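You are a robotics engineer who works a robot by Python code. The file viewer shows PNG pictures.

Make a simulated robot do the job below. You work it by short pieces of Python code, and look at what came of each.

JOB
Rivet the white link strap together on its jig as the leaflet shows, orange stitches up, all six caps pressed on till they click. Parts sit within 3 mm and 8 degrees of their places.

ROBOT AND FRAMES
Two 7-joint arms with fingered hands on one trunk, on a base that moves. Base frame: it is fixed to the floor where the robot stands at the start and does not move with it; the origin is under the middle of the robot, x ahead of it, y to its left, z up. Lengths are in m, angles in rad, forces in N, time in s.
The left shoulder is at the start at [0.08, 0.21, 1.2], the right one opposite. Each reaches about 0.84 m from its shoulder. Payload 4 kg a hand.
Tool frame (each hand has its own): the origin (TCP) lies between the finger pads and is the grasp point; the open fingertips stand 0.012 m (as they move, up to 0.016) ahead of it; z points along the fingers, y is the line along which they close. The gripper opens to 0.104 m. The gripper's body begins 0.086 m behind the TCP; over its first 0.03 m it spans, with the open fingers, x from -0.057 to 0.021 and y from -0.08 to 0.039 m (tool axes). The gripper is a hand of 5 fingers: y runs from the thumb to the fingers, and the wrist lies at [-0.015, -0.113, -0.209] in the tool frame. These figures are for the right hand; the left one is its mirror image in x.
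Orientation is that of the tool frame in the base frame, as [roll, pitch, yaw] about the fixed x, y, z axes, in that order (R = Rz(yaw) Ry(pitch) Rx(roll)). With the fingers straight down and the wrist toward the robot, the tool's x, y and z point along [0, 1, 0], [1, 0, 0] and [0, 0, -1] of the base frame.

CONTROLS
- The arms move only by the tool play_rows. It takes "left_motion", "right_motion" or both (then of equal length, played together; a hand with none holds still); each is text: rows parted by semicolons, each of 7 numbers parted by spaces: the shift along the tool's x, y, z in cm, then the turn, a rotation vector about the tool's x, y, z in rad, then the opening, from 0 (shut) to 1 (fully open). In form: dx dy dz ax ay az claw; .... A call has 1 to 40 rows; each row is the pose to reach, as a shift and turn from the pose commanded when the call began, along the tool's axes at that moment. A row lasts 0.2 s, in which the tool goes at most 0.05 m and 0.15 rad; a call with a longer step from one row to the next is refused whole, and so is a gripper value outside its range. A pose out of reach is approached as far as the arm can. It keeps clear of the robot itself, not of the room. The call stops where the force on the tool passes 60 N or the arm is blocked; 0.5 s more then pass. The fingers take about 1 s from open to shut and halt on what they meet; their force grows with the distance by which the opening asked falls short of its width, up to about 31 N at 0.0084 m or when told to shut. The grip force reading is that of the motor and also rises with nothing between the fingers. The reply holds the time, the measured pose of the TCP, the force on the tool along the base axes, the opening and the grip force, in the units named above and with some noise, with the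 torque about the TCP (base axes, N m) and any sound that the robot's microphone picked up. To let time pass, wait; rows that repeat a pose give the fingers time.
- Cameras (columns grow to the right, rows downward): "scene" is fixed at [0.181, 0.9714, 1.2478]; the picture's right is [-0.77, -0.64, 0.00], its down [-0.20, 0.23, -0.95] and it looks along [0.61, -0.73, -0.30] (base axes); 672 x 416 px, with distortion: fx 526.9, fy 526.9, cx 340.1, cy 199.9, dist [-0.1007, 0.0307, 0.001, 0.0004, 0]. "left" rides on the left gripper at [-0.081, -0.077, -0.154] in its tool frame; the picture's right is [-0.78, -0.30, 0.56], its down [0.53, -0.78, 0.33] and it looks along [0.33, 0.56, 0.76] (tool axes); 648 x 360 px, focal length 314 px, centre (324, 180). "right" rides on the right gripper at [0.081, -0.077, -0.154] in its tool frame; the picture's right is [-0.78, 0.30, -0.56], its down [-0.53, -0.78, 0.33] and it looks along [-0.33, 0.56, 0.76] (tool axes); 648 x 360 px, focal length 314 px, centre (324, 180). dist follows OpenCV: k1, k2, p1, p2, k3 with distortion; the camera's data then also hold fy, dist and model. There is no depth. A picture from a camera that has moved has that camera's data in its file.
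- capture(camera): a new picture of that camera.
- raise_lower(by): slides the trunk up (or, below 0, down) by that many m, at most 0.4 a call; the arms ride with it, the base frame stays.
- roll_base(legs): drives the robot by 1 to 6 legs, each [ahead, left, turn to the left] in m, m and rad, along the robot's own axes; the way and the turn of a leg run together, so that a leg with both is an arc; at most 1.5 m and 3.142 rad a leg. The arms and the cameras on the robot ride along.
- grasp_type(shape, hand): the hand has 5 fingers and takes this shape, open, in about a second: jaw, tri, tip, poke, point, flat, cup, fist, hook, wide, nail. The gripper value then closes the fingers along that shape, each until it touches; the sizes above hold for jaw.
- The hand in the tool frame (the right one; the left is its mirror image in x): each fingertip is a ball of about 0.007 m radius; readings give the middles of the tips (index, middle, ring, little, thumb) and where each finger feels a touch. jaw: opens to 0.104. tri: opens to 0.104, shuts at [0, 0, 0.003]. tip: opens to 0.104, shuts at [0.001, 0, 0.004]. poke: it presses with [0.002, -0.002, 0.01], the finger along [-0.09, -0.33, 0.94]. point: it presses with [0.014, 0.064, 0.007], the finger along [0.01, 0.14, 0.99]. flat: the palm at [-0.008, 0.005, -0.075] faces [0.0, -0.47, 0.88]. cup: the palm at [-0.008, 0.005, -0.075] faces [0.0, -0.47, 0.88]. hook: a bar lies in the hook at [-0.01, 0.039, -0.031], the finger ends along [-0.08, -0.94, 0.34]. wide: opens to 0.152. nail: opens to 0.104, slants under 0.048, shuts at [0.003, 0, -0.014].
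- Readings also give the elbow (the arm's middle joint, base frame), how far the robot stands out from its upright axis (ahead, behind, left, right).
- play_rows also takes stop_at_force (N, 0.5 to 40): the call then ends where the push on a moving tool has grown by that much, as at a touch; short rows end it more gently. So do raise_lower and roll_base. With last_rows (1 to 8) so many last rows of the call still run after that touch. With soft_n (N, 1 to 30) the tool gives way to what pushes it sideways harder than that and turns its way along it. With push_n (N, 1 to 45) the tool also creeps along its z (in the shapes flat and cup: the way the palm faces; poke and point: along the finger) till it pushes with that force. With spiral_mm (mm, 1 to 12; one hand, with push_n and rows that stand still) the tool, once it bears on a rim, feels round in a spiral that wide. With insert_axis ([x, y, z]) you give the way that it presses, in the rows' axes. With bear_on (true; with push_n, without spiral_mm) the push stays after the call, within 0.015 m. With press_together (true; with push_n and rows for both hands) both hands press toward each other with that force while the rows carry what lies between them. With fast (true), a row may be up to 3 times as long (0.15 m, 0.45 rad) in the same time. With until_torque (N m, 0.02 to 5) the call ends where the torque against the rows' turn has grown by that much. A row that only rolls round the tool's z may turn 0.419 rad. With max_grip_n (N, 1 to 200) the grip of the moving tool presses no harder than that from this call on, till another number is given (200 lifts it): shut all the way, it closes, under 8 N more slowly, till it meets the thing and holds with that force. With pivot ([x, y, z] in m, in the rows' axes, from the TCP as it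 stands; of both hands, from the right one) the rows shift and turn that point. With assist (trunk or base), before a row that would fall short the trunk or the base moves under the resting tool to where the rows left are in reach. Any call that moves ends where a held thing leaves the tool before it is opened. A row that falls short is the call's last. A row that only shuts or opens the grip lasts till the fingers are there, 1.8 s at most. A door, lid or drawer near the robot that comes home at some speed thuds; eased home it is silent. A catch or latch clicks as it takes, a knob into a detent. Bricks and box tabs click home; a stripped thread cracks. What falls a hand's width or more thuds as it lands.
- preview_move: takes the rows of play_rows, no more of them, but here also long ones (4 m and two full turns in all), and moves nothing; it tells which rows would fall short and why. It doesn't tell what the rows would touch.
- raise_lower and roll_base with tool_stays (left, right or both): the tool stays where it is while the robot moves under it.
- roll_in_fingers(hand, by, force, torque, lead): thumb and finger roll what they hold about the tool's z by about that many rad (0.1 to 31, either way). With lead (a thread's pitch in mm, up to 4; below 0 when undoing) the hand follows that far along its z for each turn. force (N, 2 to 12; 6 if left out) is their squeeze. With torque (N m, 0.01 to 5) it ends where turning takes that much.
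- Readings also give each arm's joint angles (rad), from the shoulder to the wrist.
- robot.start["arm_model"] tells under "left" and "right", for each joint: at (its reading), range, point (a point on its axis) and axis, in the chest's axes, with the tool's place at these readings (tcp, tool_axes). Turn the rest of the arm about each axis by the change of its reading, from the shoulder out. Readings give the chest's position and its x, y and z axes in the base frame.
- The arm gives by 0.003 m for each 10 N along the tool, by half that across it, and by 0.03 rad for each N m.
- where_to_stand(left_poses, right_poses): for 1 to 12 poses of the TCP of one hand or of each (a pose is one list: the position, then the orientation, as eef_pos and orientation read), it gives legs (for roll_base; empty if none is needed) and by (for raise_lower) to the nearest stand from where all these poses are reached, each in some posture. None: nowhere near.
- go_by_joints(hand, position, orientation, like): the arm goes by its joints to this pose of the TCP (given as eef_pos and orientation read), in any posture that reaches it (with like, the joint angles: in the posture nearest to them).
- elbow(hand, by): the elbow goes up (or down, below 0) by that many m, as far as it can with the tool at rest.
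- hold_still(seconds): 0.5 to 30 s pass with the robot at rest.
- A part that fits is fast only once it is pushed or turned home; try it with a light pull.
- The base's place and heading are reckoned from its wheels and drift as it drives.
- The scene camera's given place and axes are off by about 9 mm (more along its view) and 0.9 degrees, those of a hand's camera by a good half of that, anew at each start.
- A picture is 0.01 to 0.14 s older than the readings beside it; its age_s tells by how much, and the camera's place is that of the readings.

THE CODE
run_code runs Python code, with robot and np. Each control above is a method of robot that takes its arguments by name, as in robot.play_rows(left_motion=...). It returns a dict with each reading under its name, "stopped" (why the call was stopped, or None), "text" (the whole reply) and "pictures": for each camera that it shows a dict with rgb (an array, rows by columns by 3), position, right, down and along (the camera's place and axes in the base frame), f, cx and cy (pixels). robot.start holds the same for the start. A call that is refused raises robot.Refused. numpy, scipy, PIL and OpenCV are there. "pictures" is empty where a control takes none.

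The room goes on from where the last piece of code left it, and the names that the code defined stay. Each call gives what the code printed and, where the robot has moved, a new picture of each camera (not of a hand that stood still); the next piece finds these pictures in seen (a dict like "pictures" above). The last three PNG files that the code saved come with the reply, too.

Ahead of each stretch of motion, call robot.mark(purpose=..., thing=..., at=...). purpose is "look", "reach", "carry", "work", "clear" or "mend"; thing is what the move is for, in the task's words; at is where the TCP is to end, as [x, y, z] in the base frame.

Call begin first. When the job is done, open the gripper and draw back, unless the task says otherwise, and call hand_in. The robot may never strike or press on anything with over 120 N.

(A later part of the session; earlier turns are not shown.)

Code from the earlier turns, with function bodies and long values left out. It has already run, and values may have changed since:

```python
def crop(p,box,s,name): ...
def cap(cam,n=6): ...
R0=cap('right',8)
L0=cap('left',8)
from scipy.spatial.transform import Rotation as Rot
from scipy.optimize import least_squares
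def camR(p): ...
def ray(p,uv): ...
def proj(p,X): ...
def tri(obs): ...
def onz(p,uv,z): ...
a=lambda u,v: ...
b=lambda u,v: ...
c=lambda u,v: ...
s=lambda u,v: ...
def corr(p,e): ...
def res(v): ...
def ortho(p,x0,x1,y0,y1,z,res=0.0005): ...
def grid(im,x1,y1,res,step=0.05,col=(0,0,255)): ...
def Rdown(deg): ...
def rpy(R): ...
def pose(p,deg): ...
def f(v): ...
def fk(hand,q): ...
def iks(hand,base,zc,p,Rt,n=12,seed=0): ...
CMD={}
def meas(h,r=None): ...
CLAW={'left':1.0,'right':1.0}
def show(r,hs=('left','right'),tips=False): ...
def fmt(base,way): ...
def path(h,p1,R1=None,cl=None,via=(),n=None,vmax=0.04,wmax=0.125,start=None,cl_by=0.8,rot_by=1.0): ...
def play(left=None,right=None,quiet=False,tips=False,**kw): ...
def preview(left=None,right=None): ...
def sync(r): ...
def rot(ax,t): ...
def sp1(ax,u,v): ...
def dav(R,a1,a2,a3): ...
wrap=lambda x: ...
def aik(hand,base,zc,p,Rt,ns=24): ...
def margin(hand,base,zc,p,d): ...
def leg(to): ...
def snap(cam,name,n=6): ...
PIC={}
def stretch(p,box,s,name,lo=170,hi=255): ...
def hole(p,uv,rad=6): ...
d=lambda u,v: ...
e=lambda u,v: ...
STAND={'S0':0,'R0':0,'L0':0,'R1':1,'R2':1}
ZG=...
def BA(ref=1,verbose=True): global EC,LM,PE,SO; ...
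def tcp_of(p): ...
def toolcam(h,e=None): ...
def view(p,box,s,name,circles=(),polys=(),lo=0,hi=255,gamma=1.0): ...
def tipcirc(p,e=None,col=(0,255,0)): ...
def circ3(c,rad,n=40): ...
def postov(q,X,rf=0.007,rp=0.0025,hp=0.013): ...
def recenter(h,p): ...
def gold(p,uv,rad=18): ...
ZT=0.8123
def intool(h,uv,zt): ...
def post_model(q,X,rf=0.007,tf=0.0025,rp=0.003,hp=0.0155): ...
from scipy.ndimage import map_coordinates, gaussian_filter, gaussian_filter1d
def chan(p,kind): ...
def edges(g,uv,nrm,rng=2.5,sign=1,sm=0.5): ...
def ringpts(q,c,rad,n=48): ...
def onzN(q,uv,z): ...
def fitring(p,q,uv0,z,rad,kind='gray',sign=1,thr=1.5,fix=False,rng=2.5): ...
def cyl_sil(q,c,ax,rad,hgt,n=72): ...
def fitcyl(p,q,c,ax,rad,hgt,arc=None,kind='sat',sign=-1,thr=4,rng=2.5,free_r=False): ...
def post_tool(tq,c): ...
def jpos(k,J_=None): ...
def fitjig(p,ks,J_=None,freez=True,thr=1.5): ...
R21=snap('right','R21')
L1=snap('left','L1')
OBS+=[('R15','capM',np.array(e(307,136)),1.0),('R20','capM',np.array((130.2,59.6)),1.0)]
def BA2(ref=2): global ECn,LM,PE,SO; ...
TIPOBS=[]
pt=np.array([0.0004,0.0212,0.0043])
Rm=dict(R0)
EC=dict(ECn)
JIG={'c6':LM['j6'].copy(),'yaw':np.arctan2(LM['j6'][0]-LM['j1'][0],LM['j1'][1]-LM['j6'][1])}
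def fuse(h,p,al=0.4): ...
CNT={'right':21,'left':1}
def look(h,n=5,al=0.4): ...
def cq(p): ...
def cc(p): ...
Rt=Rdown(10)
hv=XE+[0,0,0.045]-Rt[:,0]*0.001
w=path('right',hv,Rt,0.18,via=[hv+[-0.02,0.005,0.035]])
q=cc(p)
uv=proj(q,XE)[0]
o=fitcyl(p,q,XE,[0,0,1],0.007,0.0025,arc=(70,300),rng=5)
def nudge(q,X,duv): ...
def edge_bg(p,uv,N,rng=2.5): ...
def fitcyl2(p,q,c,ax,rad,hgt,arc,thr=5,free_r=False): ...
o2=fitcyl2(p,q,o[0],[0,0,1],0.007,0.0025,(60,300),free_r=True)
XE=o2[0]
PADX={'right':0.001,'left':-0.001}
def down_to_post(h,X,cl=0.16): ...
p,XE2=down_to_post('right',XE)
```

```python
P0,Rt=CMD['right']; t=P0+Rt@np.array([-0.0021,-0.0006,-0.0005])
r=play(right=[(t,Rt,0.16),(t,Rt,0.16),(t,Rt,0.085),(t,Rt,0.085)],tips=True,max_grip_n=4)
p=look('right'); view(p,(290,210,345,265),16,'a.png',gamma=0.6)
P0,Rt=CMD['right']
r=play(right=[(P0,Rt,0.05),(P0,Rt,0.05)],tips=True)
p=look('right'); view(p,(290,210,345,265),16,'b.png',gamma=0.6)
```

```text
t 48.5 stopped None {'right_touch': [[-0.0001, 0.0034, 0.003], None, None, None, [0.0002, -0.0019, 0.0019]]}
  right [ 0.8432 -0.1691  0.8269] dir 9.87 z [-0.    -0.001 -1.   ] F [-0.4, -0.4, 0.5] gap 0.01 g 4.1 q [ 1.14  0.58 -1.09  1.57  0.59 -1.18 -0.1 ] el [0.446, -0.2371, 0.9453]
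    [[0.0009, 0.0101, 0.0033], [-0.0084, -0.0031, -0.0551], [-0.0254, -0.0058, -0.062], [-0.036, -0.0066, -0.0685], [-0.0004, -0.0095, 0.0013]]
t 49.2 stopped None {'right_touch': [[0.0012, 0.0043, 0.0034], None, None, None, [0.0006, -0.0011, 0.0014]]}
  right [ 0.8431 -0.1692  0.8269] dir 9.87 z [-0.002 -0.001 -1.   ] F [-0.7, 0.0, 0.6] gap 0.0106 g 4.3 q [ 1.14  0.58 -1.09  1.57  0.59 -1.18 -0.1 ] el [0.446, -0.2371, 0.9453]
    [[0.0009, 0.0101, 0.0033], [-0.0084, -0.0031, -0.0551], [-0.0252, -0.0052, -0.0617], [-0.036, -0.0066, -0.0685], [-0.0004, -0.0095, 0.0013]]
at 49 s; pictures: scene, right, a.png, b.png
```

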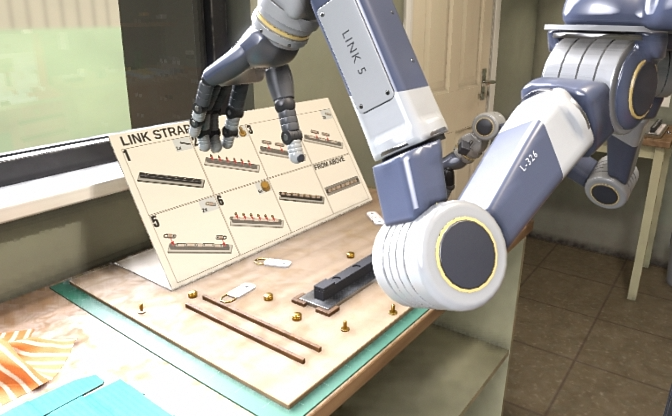

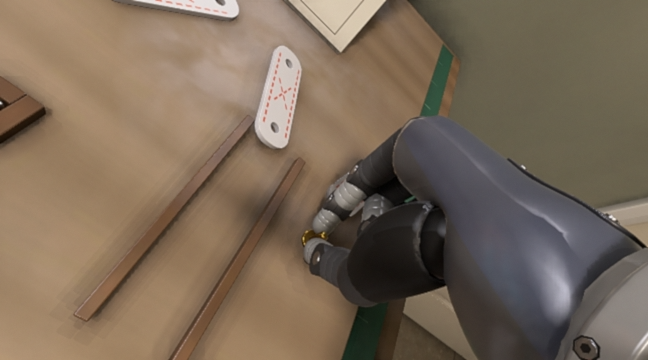

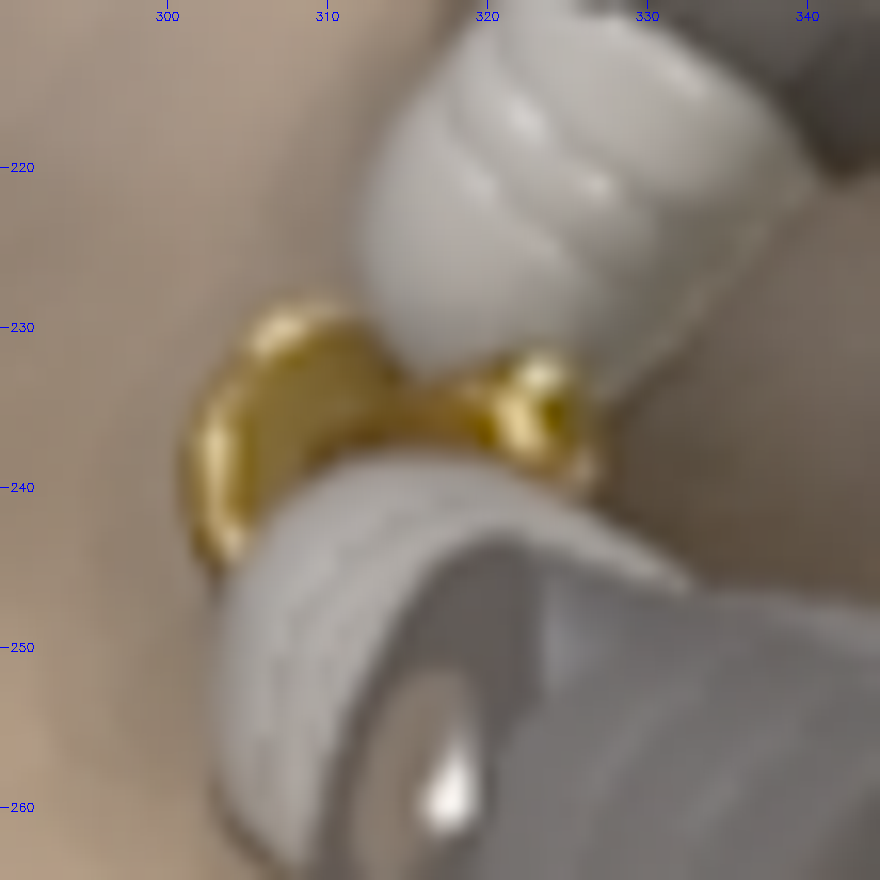

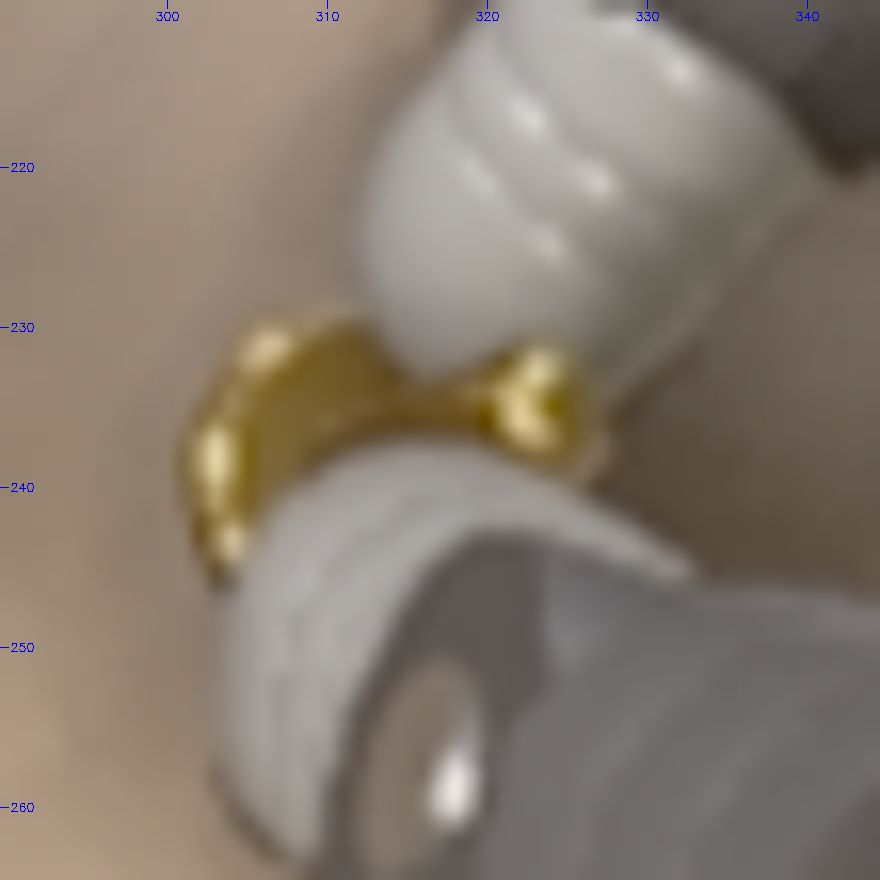

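```python
tq=toolcam('right'); cP=np.array([0.0008,0.0003,0.0139])
def carry_post(h,k,deg,clear=0.003,zc=0.93):
    P0,Ra=CMD[h]; Rt=Rdown(deg); t=jpos(k)+[0,0,clear]-Rt@np.array([PADX[h]*0.8,0.0003,0.0139])
    robot.mark(purpose='carry',thing='rivet post',at=[float(v) for v in t-[0,0,0.005]])
    w=[(P0+[0,0,0.004],Ra,CLAW[h]),(P0+[0,0,0.013],Ra,CLAW[h])]
    w+=path(h,t+[0,0,0.003],Rt,via=[[P0[0],P0[1],zc-0.02],[t[0],t[1],zc]],start=(w[-1][0],Ra),rot_by=0.85)+[(t,Rt,CLAW[h])]
    return play(**{h:w},tips=True)
def over_pocket(h,k,ks,zt=0.0139,name='a.png'):
    p=look(h); q=cc(p); P0,Rt=CMD[h]; J2=fitjig(p,ks); pk=Rt.T@(jpos(k,J2)-P0); tq=toolcam(h)
    o=fitcyl2(p,tq,[PADX[h],0.0003,zt],[0,0,-1],0.007,0.0025,(165,265) if h=='right' else (275,15))
    print('jig',J2,'\npocket in tool',pk,'flange',o[0],o[2:4],'offset',(pk-o[0])*1000)
    u0=283 if h=='right' else 310
    view(p,(u0,212,u0+52,262),19,name,polys=post_tool(tq,o[0])+[(proj(q,circ3(jpos(k,J2),0.0075)),(255,255,0))],gamma=0.7)
    view(p,(u0,212,u0+52,262),19,'b.png',gamma=0.7)
    return p,J2,pk,o[0]
carry_post('right',5,6)
p,J2,pk,cf=over_pocket('right',5,[3,4])
```

```text
t 52.6 stopped None {'right_touch': [[0.0005, 0.0046, 0.003], None, None, None, [0.0003, -0.0024, 0.0014]]}
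  right [0.7578 0.1057 0.8574] dir 5.97 z [ 0.003 -0.001 -1.   ] F [-0.1, 0.1, 0.0] gap 0.0105 g 3.7 q [ 0.45  0.54 -1.26  1.84  0.04 -1.54  0.85] el [0.5164, -0.1615, 0.9377]
    [[0.0009, 0.0101, 0.0033], [-0.0084, -0.0031, -0.0551], [-0.0252, -0.0052, -0.0617], [-0.036, -0.0066, -0.0685], [-0.0001, -0.0075, 0.0014]]
jig {'c6': array([0.7624, 0.0456, 0.8388]), 'yaw': np.float64(0.05766842969589021), 'res': 0.05926839303169781} 
pocket in tool [0.0003 0.0001 0.018 ] flange [0.0003 0.0019 0.0139] (21, 0.1855252382034548) offset [ 0.0013 -1.8392  4.0862]
at 53 s; pictures: scene, right, a.png, b.png
```

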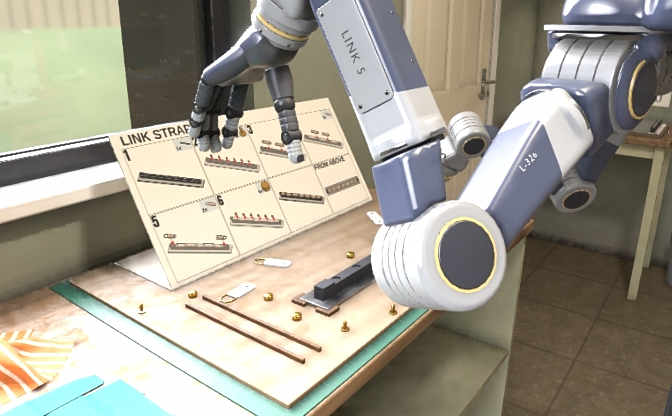

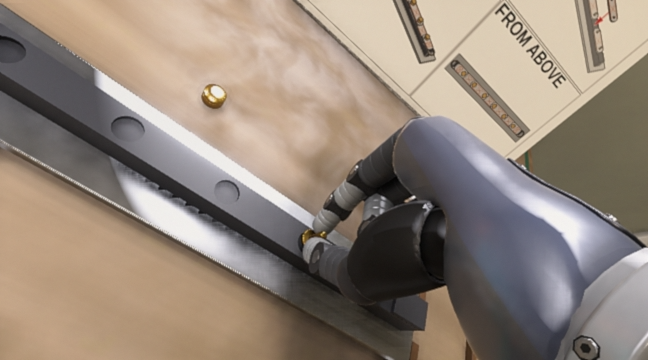

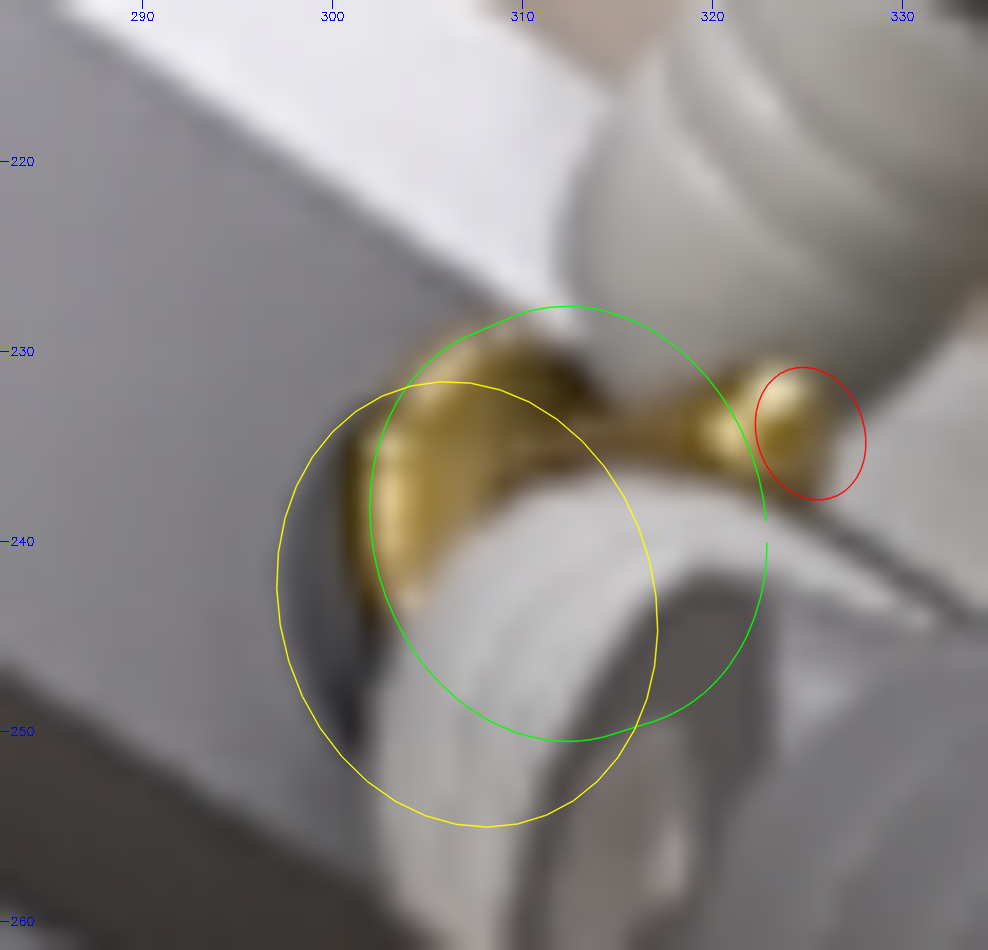

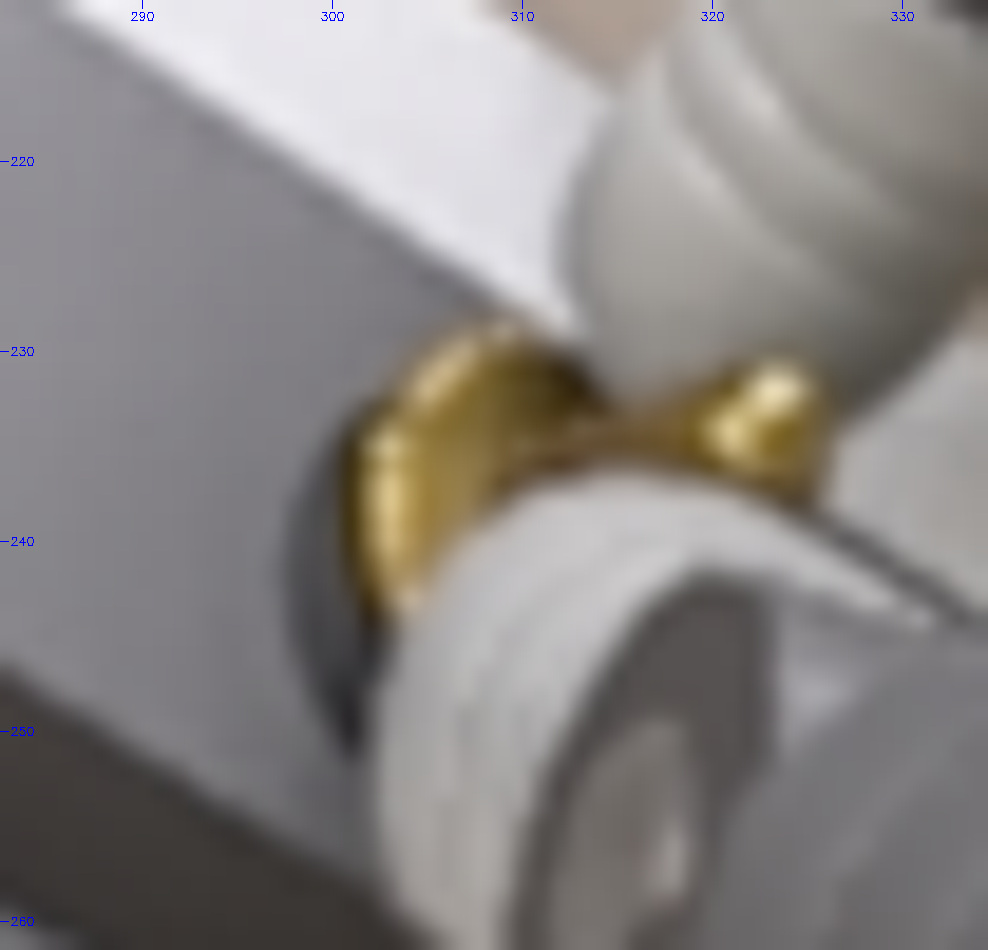

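```python
def seat_post(h,k,ks,off,depth):
    P0,Rt=CMD[h]; p1=P0+Rt@np.array([off[0],off[1],0])*1e-3; cl=CLAW[h]
    zs=[0.0008,0.0018]+list(np.arange(0.003,depth*1e-3+1e-6,0.001))
    r=play(**{h:[(p1-[0,0,z],Rt,cl) for z in zs]+[(p1-[0,0,zs[-1]],Rt,cl)]},stop_at_force=2.0)
    return check_seat(h,k,ks)
def check_seat(h,k,ks):
    p=look(h); q=cc(p); P0,Rt=CMD[h]; J2=fitjig(p,ks); print('pocket in tool',Rt.T@(jpos(k,J2)-P0)); u0=288 if h=='right' else 305
    view(p,(u0,212,u0+52,262),19,'a.png',polys=[(proj(q,circ3(jpos(k,J2),0.0075)),(255,255,0)),(proj(q,circ3(jpos(k,J2)+[0,0,0.013],0.0021)),(255,0,0))],gamma=0.7)
    return p
p=seat_post('right',5,[2,3,4],(-0.7,-0.8),6)
```

```text
t 54.5 stopped stopped in row 7 (right hand): the force on the tool changed by as much as was asked; the commanded pose now lies on the row's line, as far along as the tool got {'right_touch': [[0.0014, 0.0061, 0.0053], None, None, None, [0.0007, -0.0018, 0.003]]}
  right [0.756  0.1043 0.8516] dir 5.97 z [ 0.003 -0.001 -1.   ] F [1.9, -0.3, 2.5] gap 0.011 g 4.2 q [ 0.48  0.51 -1.28  1.84  0.02 -1.52  0.84] el [0.5093, -0.1657, 0.9338]
pocket in tool [0.0015 0.0022 0.0123]
at 55 s; pictures: scene, right, a.png
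```

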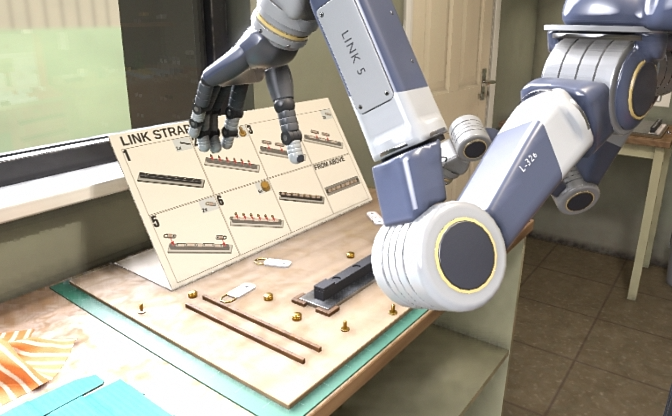

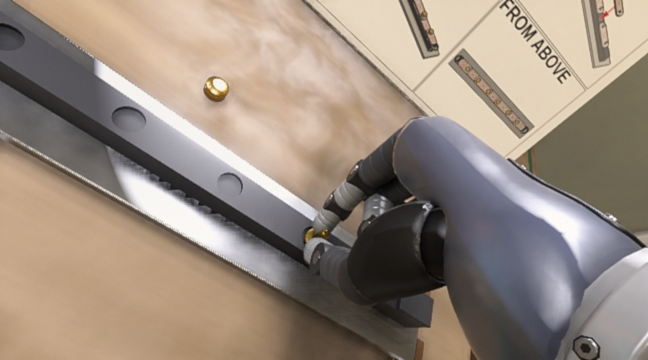

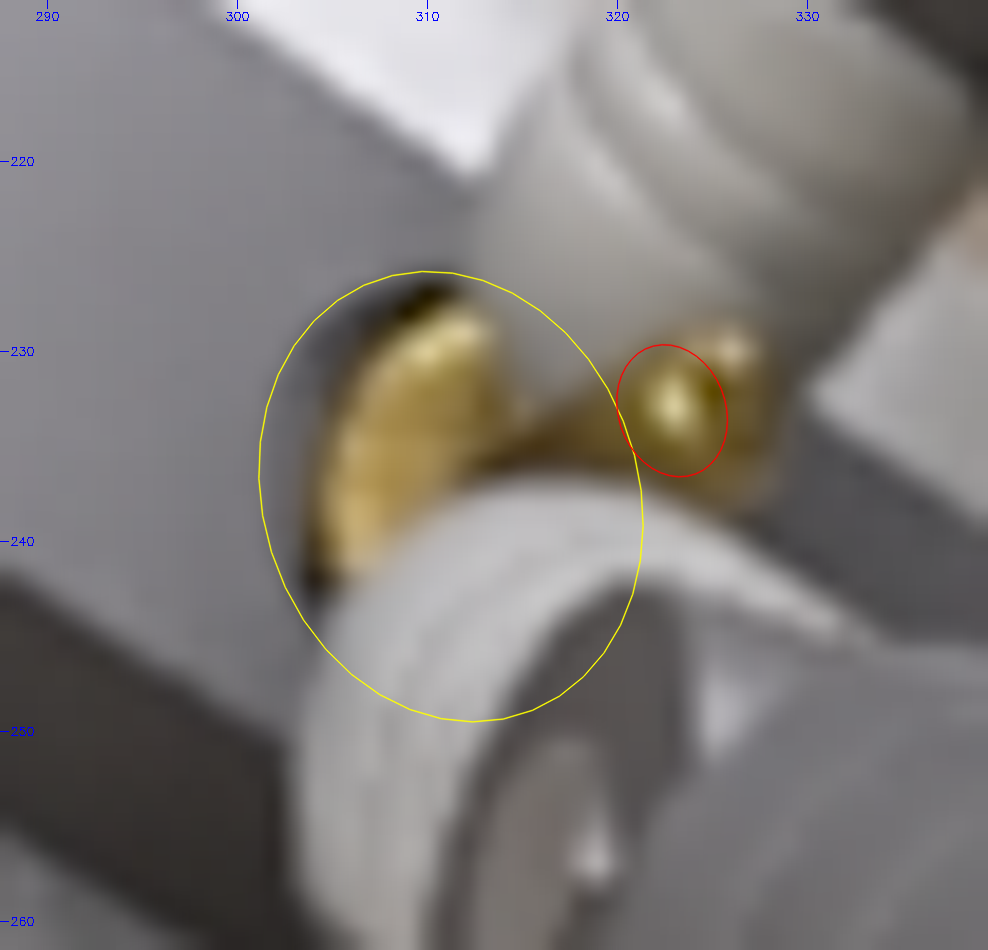

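```python
def slide_post(h,k,ks,off,up=0.6,down=0.8):
    P0,Rt=CMD[h]; dv=Rt@np.array([off[0],off[1],0])*1e-3; cl=CLAW[h]; z=np.array([0,0,1e-3])
    r=play(**{h:[(P0+0.3*dv+up*z,Rt,cl),(P0+0.7*dv+up*z,Rt,cl),(P0+dv+up*z,Rt,cl),(P0+dv+(up-down)*z,Rt,cl),(P0+dv+(up-down)*z,Rt,cl)]})
    return check_seat(h,k,ks)
p=slide_post('right',5,[2,3,4],(1.7,0.9),0.9,0.5)
```

```text
t 55.7 stopped None {'right_touch': [[0.001, 0.0044, 0.003], None, None, None, [0.0002, -0.0016, 0.0021]]}
  right [0.7557 0.1044 0.8521] dir 5.97 z [ 0.003 -0.001 -1.   ] F [0.2, -0.4, -0.5] gap 0.011 g 4.5 q [ 0.47  0.52 -1.27  1.83  0.03 -1.52  0.85] el [0.5141, -0.1663, 0.9353]
pocket in tool [0.0006 0.0014 0.0128]
at 56 s; pictures: scene, a.png
```

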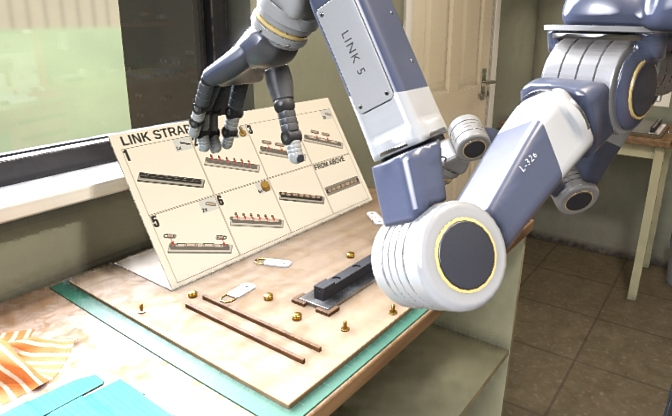

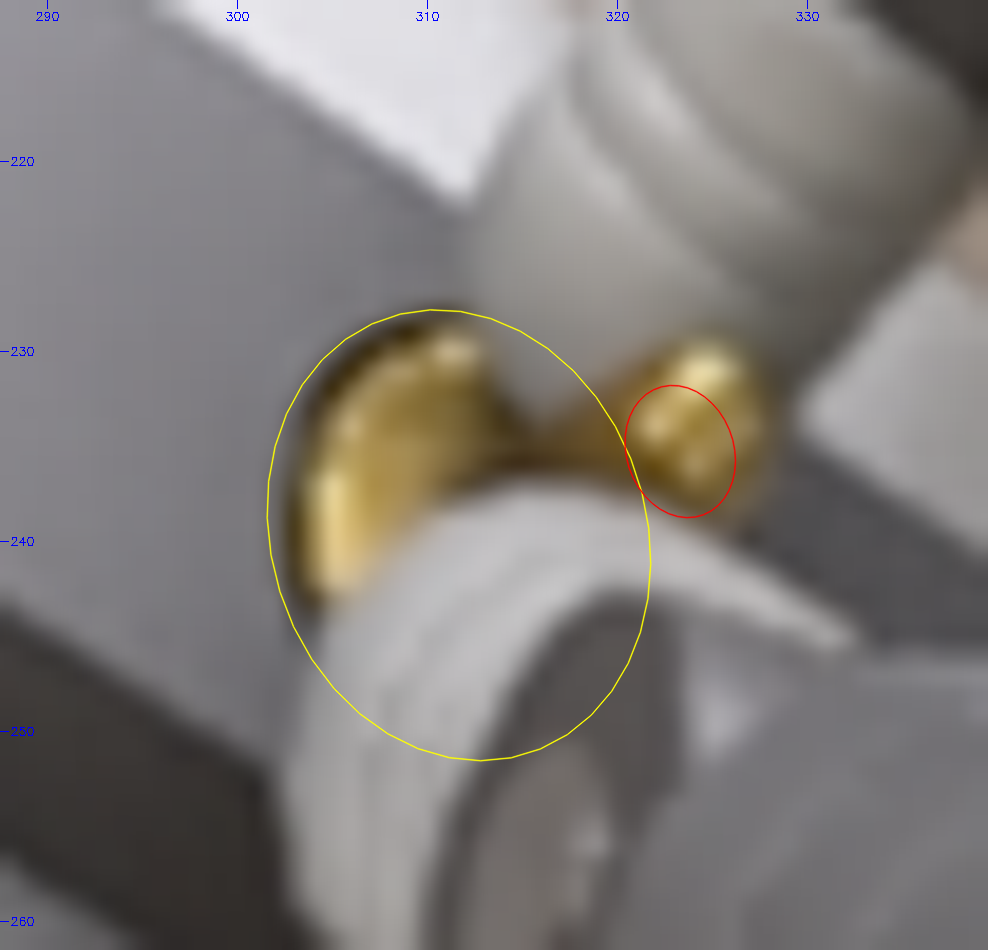

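```python
def release(h,down=0.0008,cl=0.18,to=None,deg=None,thing='rivet post',up=0.034):
    P0,Rt=CMD[h]; p1=P0-[0,0,down]
    robot.mark(purpose='clear',thing=thing,at=[float(v) for v in p1+[0,0,up]])
    w=[(p1,Rt,CLAW[h]),(p1,Rt,(cl+CLAW[h])/2+0.02),(p1+[0,0,0.002],Rt,cl),(p1+[0,0,0.011],Rt,cl),(p1+[0,0,0.024],Rt,cl),(p1+[0,0,up],Rt,cl)]
    return play(**{h:w})
def seated(h,k,ks,name='a.png'):
    p=look(h); q=cc(p); J2=fitjig(p,ks); uv=proj(q,jpos(k,J2))[0]
    view(p,(uv[0]-22,uv[1]-22,uv[0]+22,uv[1]+20),20,name,polys=[(proj(q,circ3(jpos(k,J2),0.0075)),(255,255,0))]+post_model(q,jpos(k,J2)-[0,0,0.0025])[2:],gamma=0.7); print(J2); return p,J2
release('right')
p,J2=seated('right',5,[2,3,4])
```

```text
t 57.4 stopped None {}
  right [0.7553 0.1065 0.8854] dir 5.97 z [ 0.003 -0.001 -1.   ] F [0.9, -0.1, 0.7] gap 0.0174 g 0.0 q [ 0.4   0.59 -1.2   1.88  0.08 -1.63  0.85] el [0.5331, -0.16, 0.9457]
{'c6': array([0.762 , 0.0445, 0.8393]), 'yaw': np.float64(0.057441628564533546), 'res': 0.056897679008717505}
at 57 s; pictures: scene, right, a.png
```

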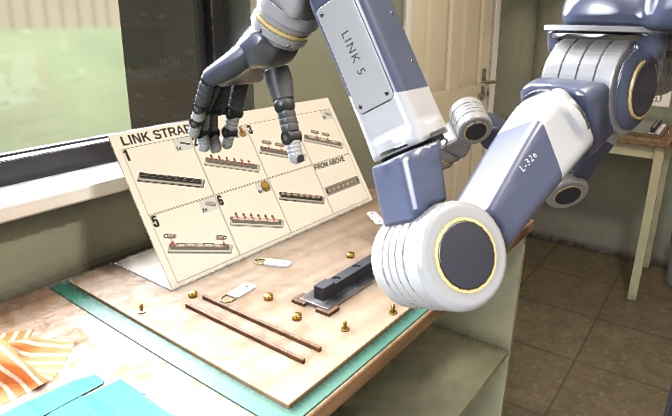

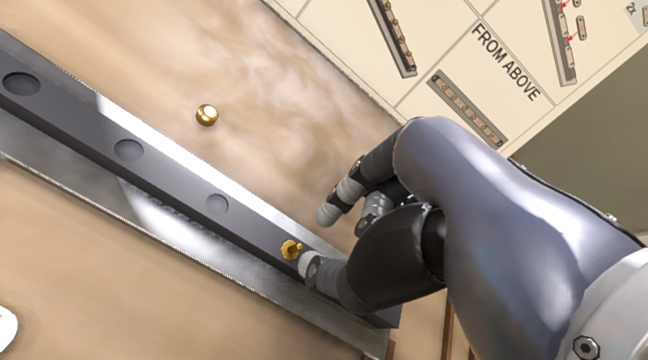

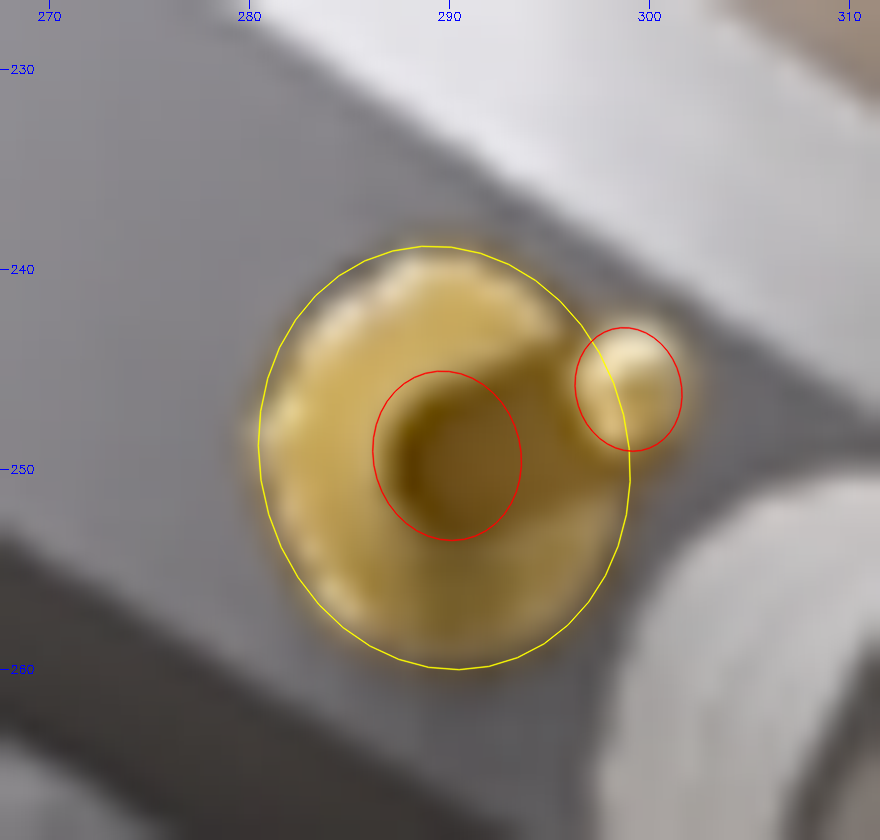

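```python
JIG={'c6':np.array([0.7622,0.045,0.8393]),'yaw':0.0578}
def to_post(h,X,deg,via,thing='rivet post',cl=0.17):
    X=np.array([X[0],X[1],ZT]); Rt=Rdown(deg); hv=X+[0,0,0.042]-Rt[:,0]*PADX[h]
    robot.mark(purpose='reach',thing=thing,at=[float(v) for v in X+[0,0,0.014]])
    play(**{h:path(h,hv,Rt,cl,via=via+[hv+[0,0,0.04]],rot_by=0.9)})
    return see_post(h,X)
def see_post(h,X):
    p=look(h); q=cc(p); uv=proj(q,X)[0]
    o=fitcyl(p,q,X,[0,0,1],0.007,0.0025,arc=(70,300) if h=='right' else (240,110),rng=6)
    o=fitcyl2(p,q,o[0],[0,0,1],0.007,0.0025,(60,300) if h=='right' else (240,120),free_r=True); print(o[:4],(o[0]-X)*1000)
    view(p,(uv[0]-30,uv[1]-25,uv[0]+30,uv[1]+25),14,'b.png',polys=post_model(q,o[0]),gamma=0.6); return p,o[0]
p,XA=to_post('right',LM['postA'],14,[])
```

```text
t 59.4 stopped None {}
  right [0.6882 0.2733 0.8541] dir 13.88 z [-0.001  0.002 -1.   ] F [0.5, -0.2, 0.7] gap 0.0176 g 0.1 q [-0.21  0.72 -1.15  1.58  0.06 -1.62  1.17] el [0.5787, -0.0543, 0.9708]
(array([0.6843, 0.2741, 0.8123]), np.float64(0.006943572594358588), 48, 0.19492205559686393) [-2.5291  0.4249  0.    ]
at 59 s; pictures: scene, right, b.png
```

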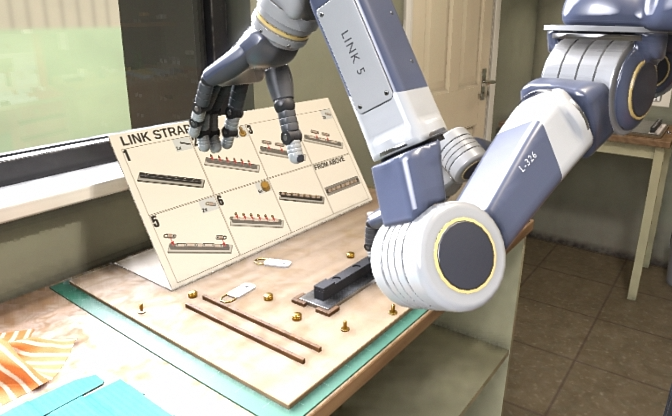

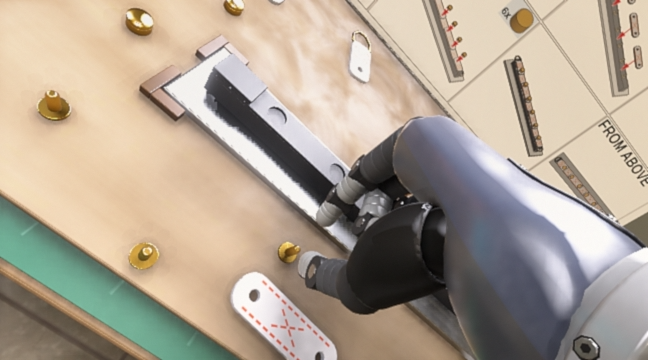

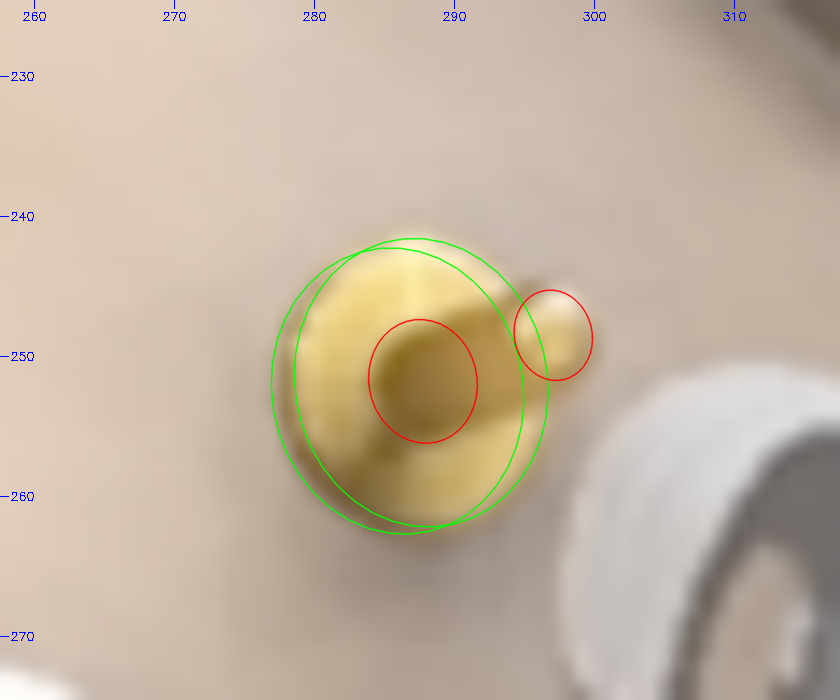

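```python
q=cc(p); PA_hov=p
for nm,uv in (('B',(143.5,256)),('C',(53.5,106))):
    o=fitcyl2(p,q,onz(q,uv,ZT+0.001)-[0,0,0.001],[0,0,1],0.007,0.0025,(0,359),free_r=True); print(nm,o[:4]); LM['post'+nm]=o[0]
p,XA2=down_to_post('right',XA)
```

```text
B (array([0.6269, 0.339 , 0.8123]), np.float64(0.00714714154840778), 72, 0.20558601817608696)
C (array([0.6543, 0.4271, 0.8123]), np.float64(0.0065346996986924335), 69, 0.24305812282740444)
t 60.7 stopped None {}
  right [0.684  0.2723 0.8258] dir 13.88 z [-0.003  0.001 -1.   ] F [-0.5, 0.5, -0.7] gap 0.0167 g 0.0 q [-0.19  0.67 -1.2   1.54  0.02 -1.55  1.21] el [0.5706, -0.0624, 0.963]
post in tool [0.0017 0.0011 0.0139] (33, 0.19311680213311255)
at 61 s; pictures: scene, right, a.png
```

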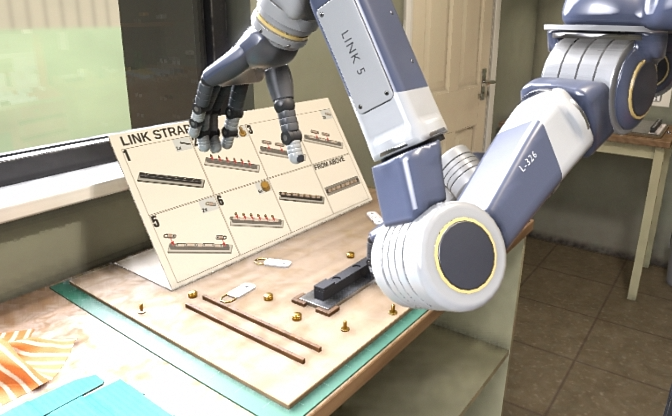

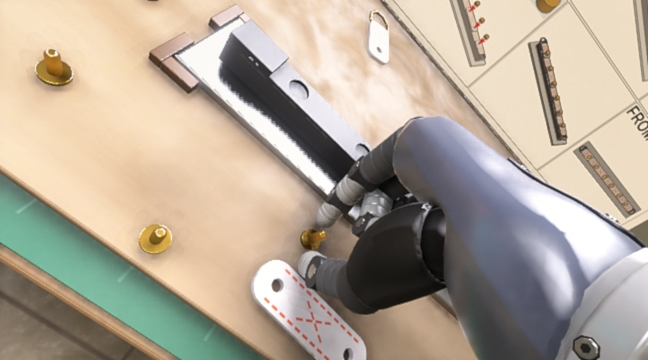

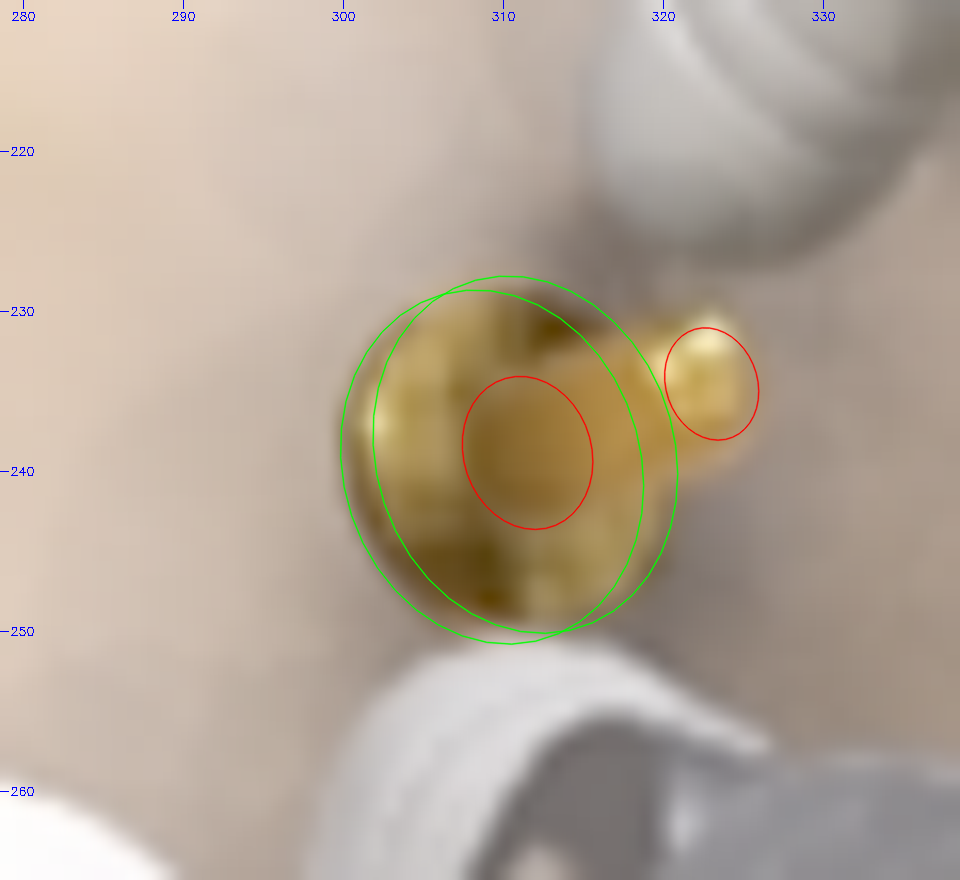

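```python
def pinch_post(h,off):
    P0,Rt=CMD[h]; t=P0+Rt@np.array(off)*1e-3
    r=play(**{h:[(t,Rt,CLAW[h]),(t,Rt,0.085),(t,Rt,0.05)]},tips=True,max_grip_n=4)
    p=look(h); u0=290 if h=='right' else 303; view(p,(u0,210,u0+55,265),16,'a.png',gamma=0.6); return p
p=pinch_post('right',(1.0,0.2,0))
```

```text
t 62.1 stopped None {'right_touch': [[0.0011, 0.0033, 0.0033], None, None, None, [0.001, -0.0035, 0.002]]}
  right [0.6833 0.2727 0.8263] dir 13.88 z [-0.001  0.002 -1.   ] F [0.0, 0.5, 0.1] gap 0.0093 g 4.3 q [-0.19  0.67 -1.2   1.54  0.02 -1.55  1.21] el [0.5706, -0.0624, 0.963]
    [[0.0011, 0.0081, 0.0029], [-0.0094, -0.0022, -0.0533], [-0.0255, -0.0058, -0.0607], [-0.0372, -0.0075, -0.0663], [-0.0007, -0.0101, 0.0024]]
at 62 s; pictures: scene, right, a.png
```

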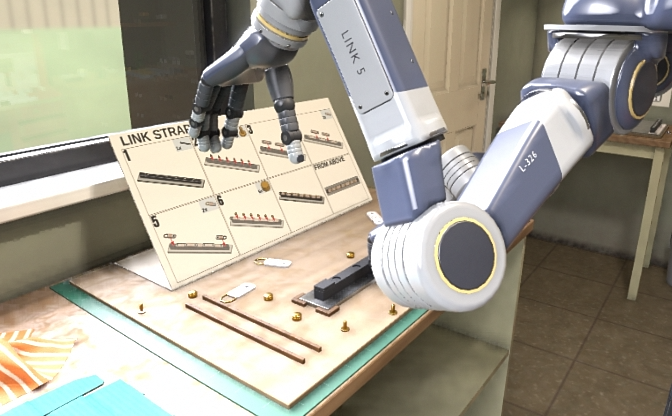

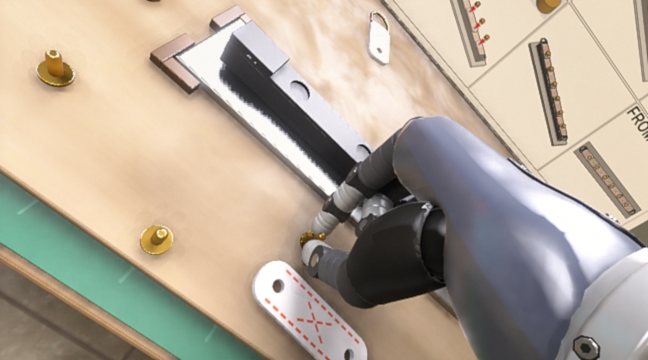

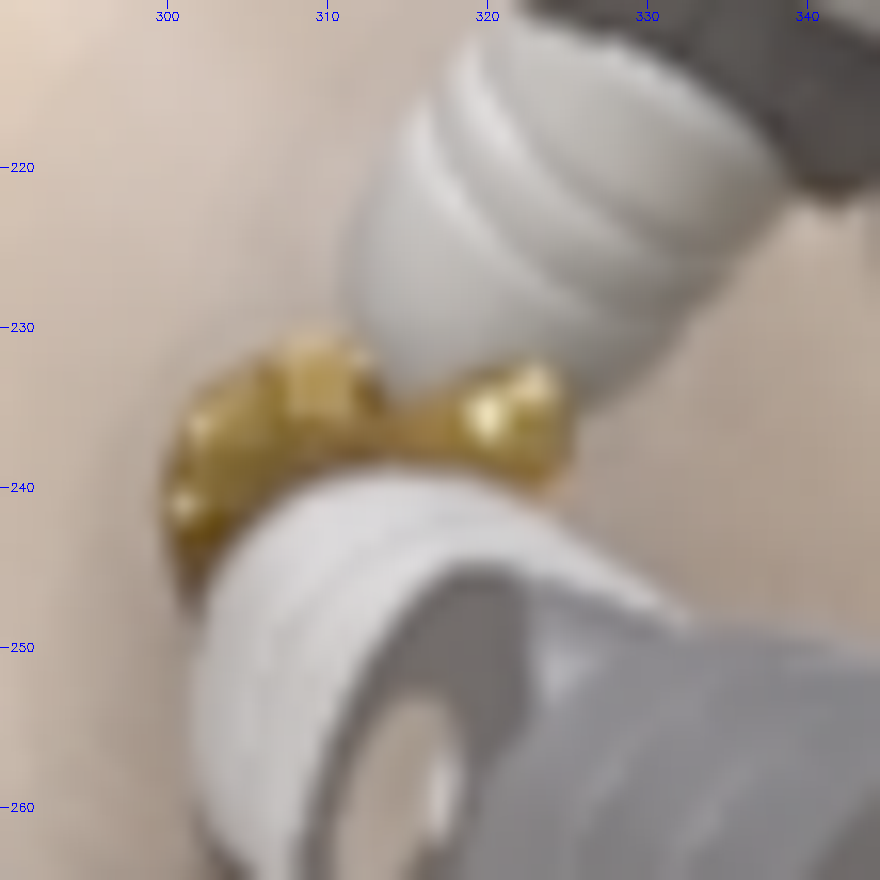

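```python
carry_post('right',4,6,clear=0.0025,zc=0.915)
p,J2,pk,cf=over_pocket('right',4,[1,2,3])
```

```text
t 64.4 stopped None {'right_touch': [[0.0007, 0.0028, 0.0025], None, None, None, [0.001, -0.0031, 0.0024]]}
  right [0.7569 0.1641 0.8542] dir 6.43 z [ 0.005 -0.002 -1.   ] F [-0.1, -0.2, 0.0] gap 0.0085 g 3.3 q [ 0.19  0.62 -1.19  1.7   0.04 -1.57  1.  ] el [0.5529, -0.1296, 0.9502]
    [[0.0011, 0.0081, 0.0029], [-0.0094, -0.0031, -0.0552], [-0.0251, -0.0051, -0.0622], [-0.0372, -0.0064, -0.0684], [-0.0007, -0.0101, 0.0024]]
jig {'c6': array([0.7604, 0.0458, 0.8402]), 'yaw': np.float64(0.053598900863522175), 'res': 0.05870435677497428} 
pocket in tool [ 0.0015 -0.0019  0.0149] flange [ 0.0024 -0.0022  0.0139] (21, 0.19529271359240546) offset [-0.9024  0.2994  0.9729]
at 64 s; pictures: scene, right, a.png, b.png
```

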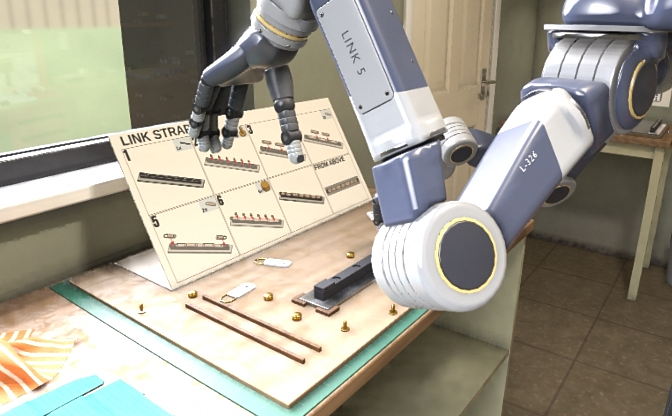

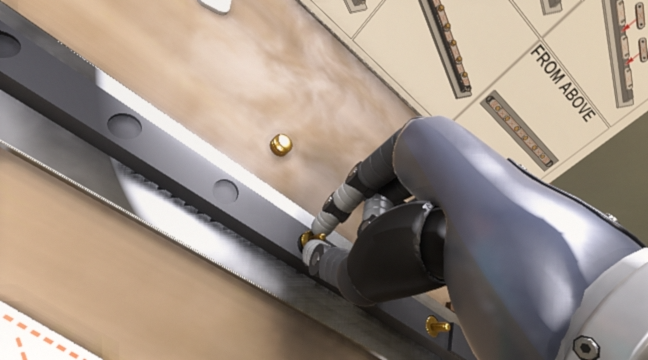

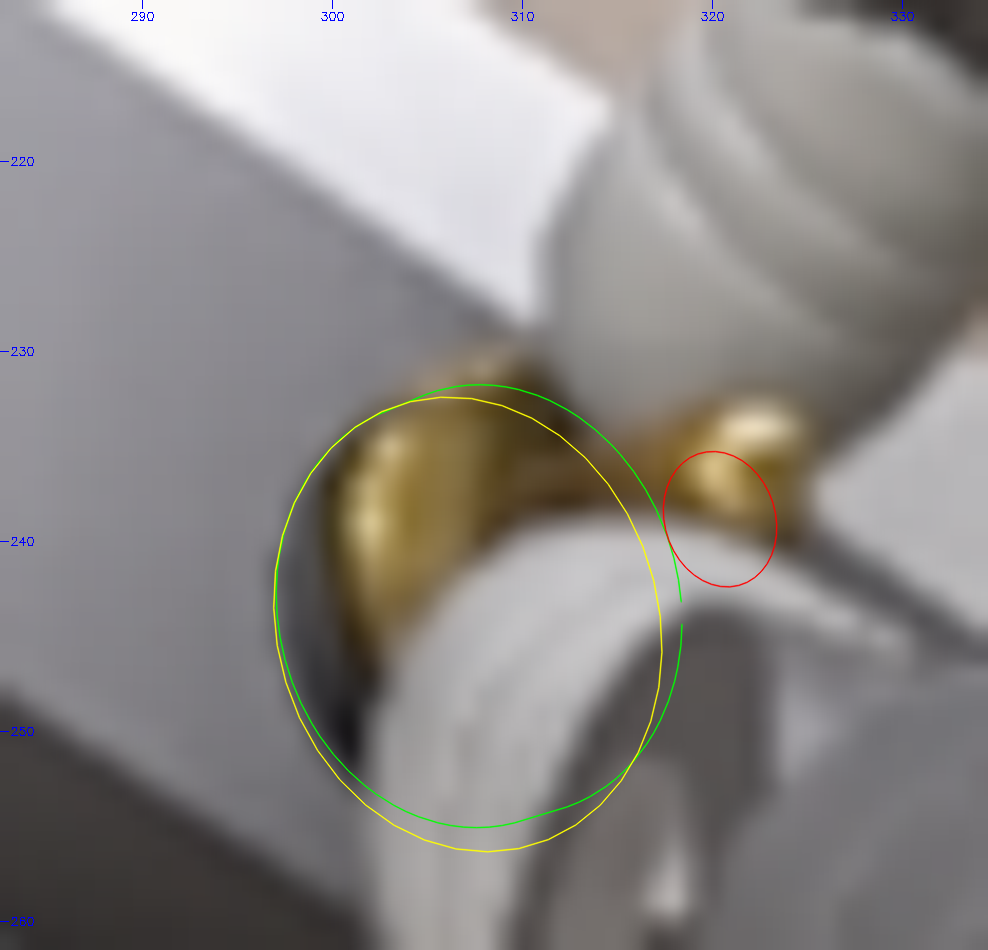

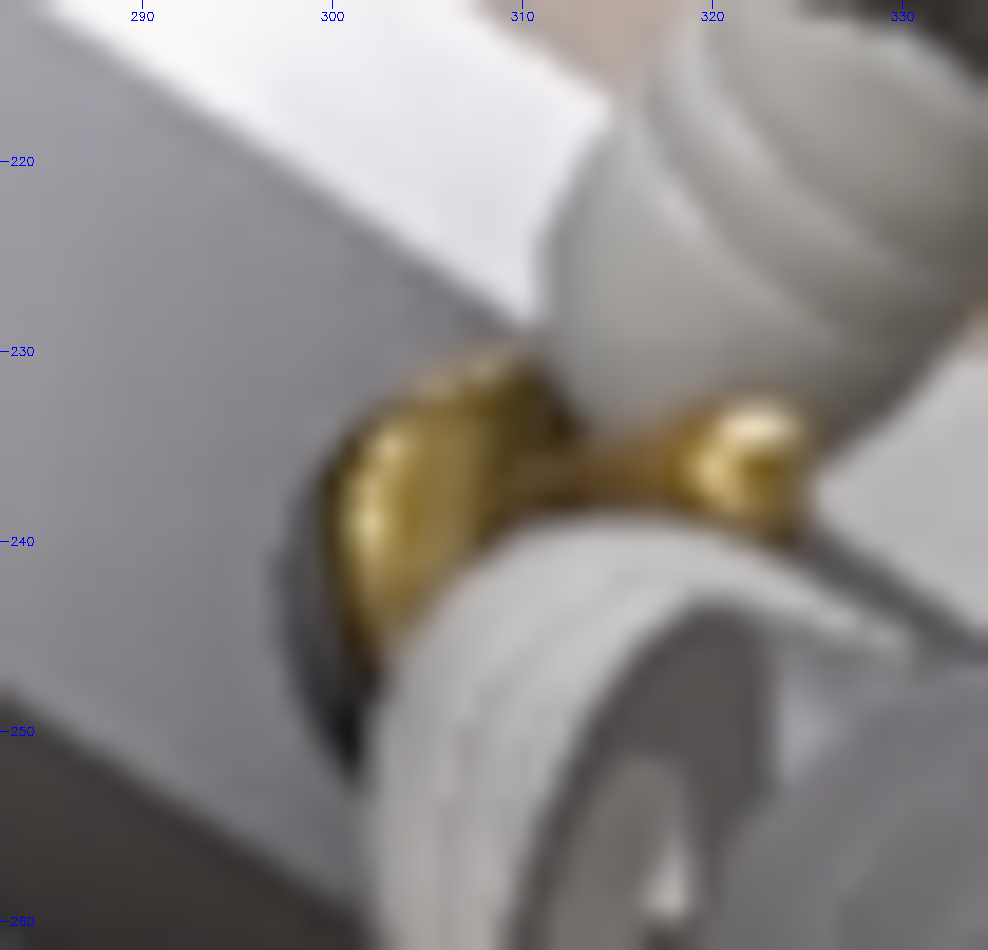

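```python
def shift(h,off,n=2,**kw):
    P0,Rt=CMD[h]; t=P0+Rt@np.array(off)*1e-3
    return play(**{h:[(P0+(t-P0)*k/n,Rt,CLAW[h]) for k in range(1,n+1)]+[(t,Rt,CLAW[h])]},**kw)
shift('right',(0.2,-1.6,0),n=1)
p=check_seat('right',4,[1,2,3])
```

```text
t 64.9 stopped None {'right_touch': [[0.0013, 0.0031, 0.0035], None, None, None, [0.0007, -0.0031, 0.0025]]}
  right [0.7545 0.1665 0.8541] dir 6.43 z [ 0.005 -0.002 -1.   ] F [-0.2, 0.9, 0.4] gap 0.0085 g 4.2 q [ 0.19  0.62 -1.19  1.71  0.04 -1.57  1.  ] el [0.5547, -0.1276, 0.9494]
pocket in tool [ 0.0009 -0.0001  0.0149]
at 65 s; pictures: scene, a.png
```

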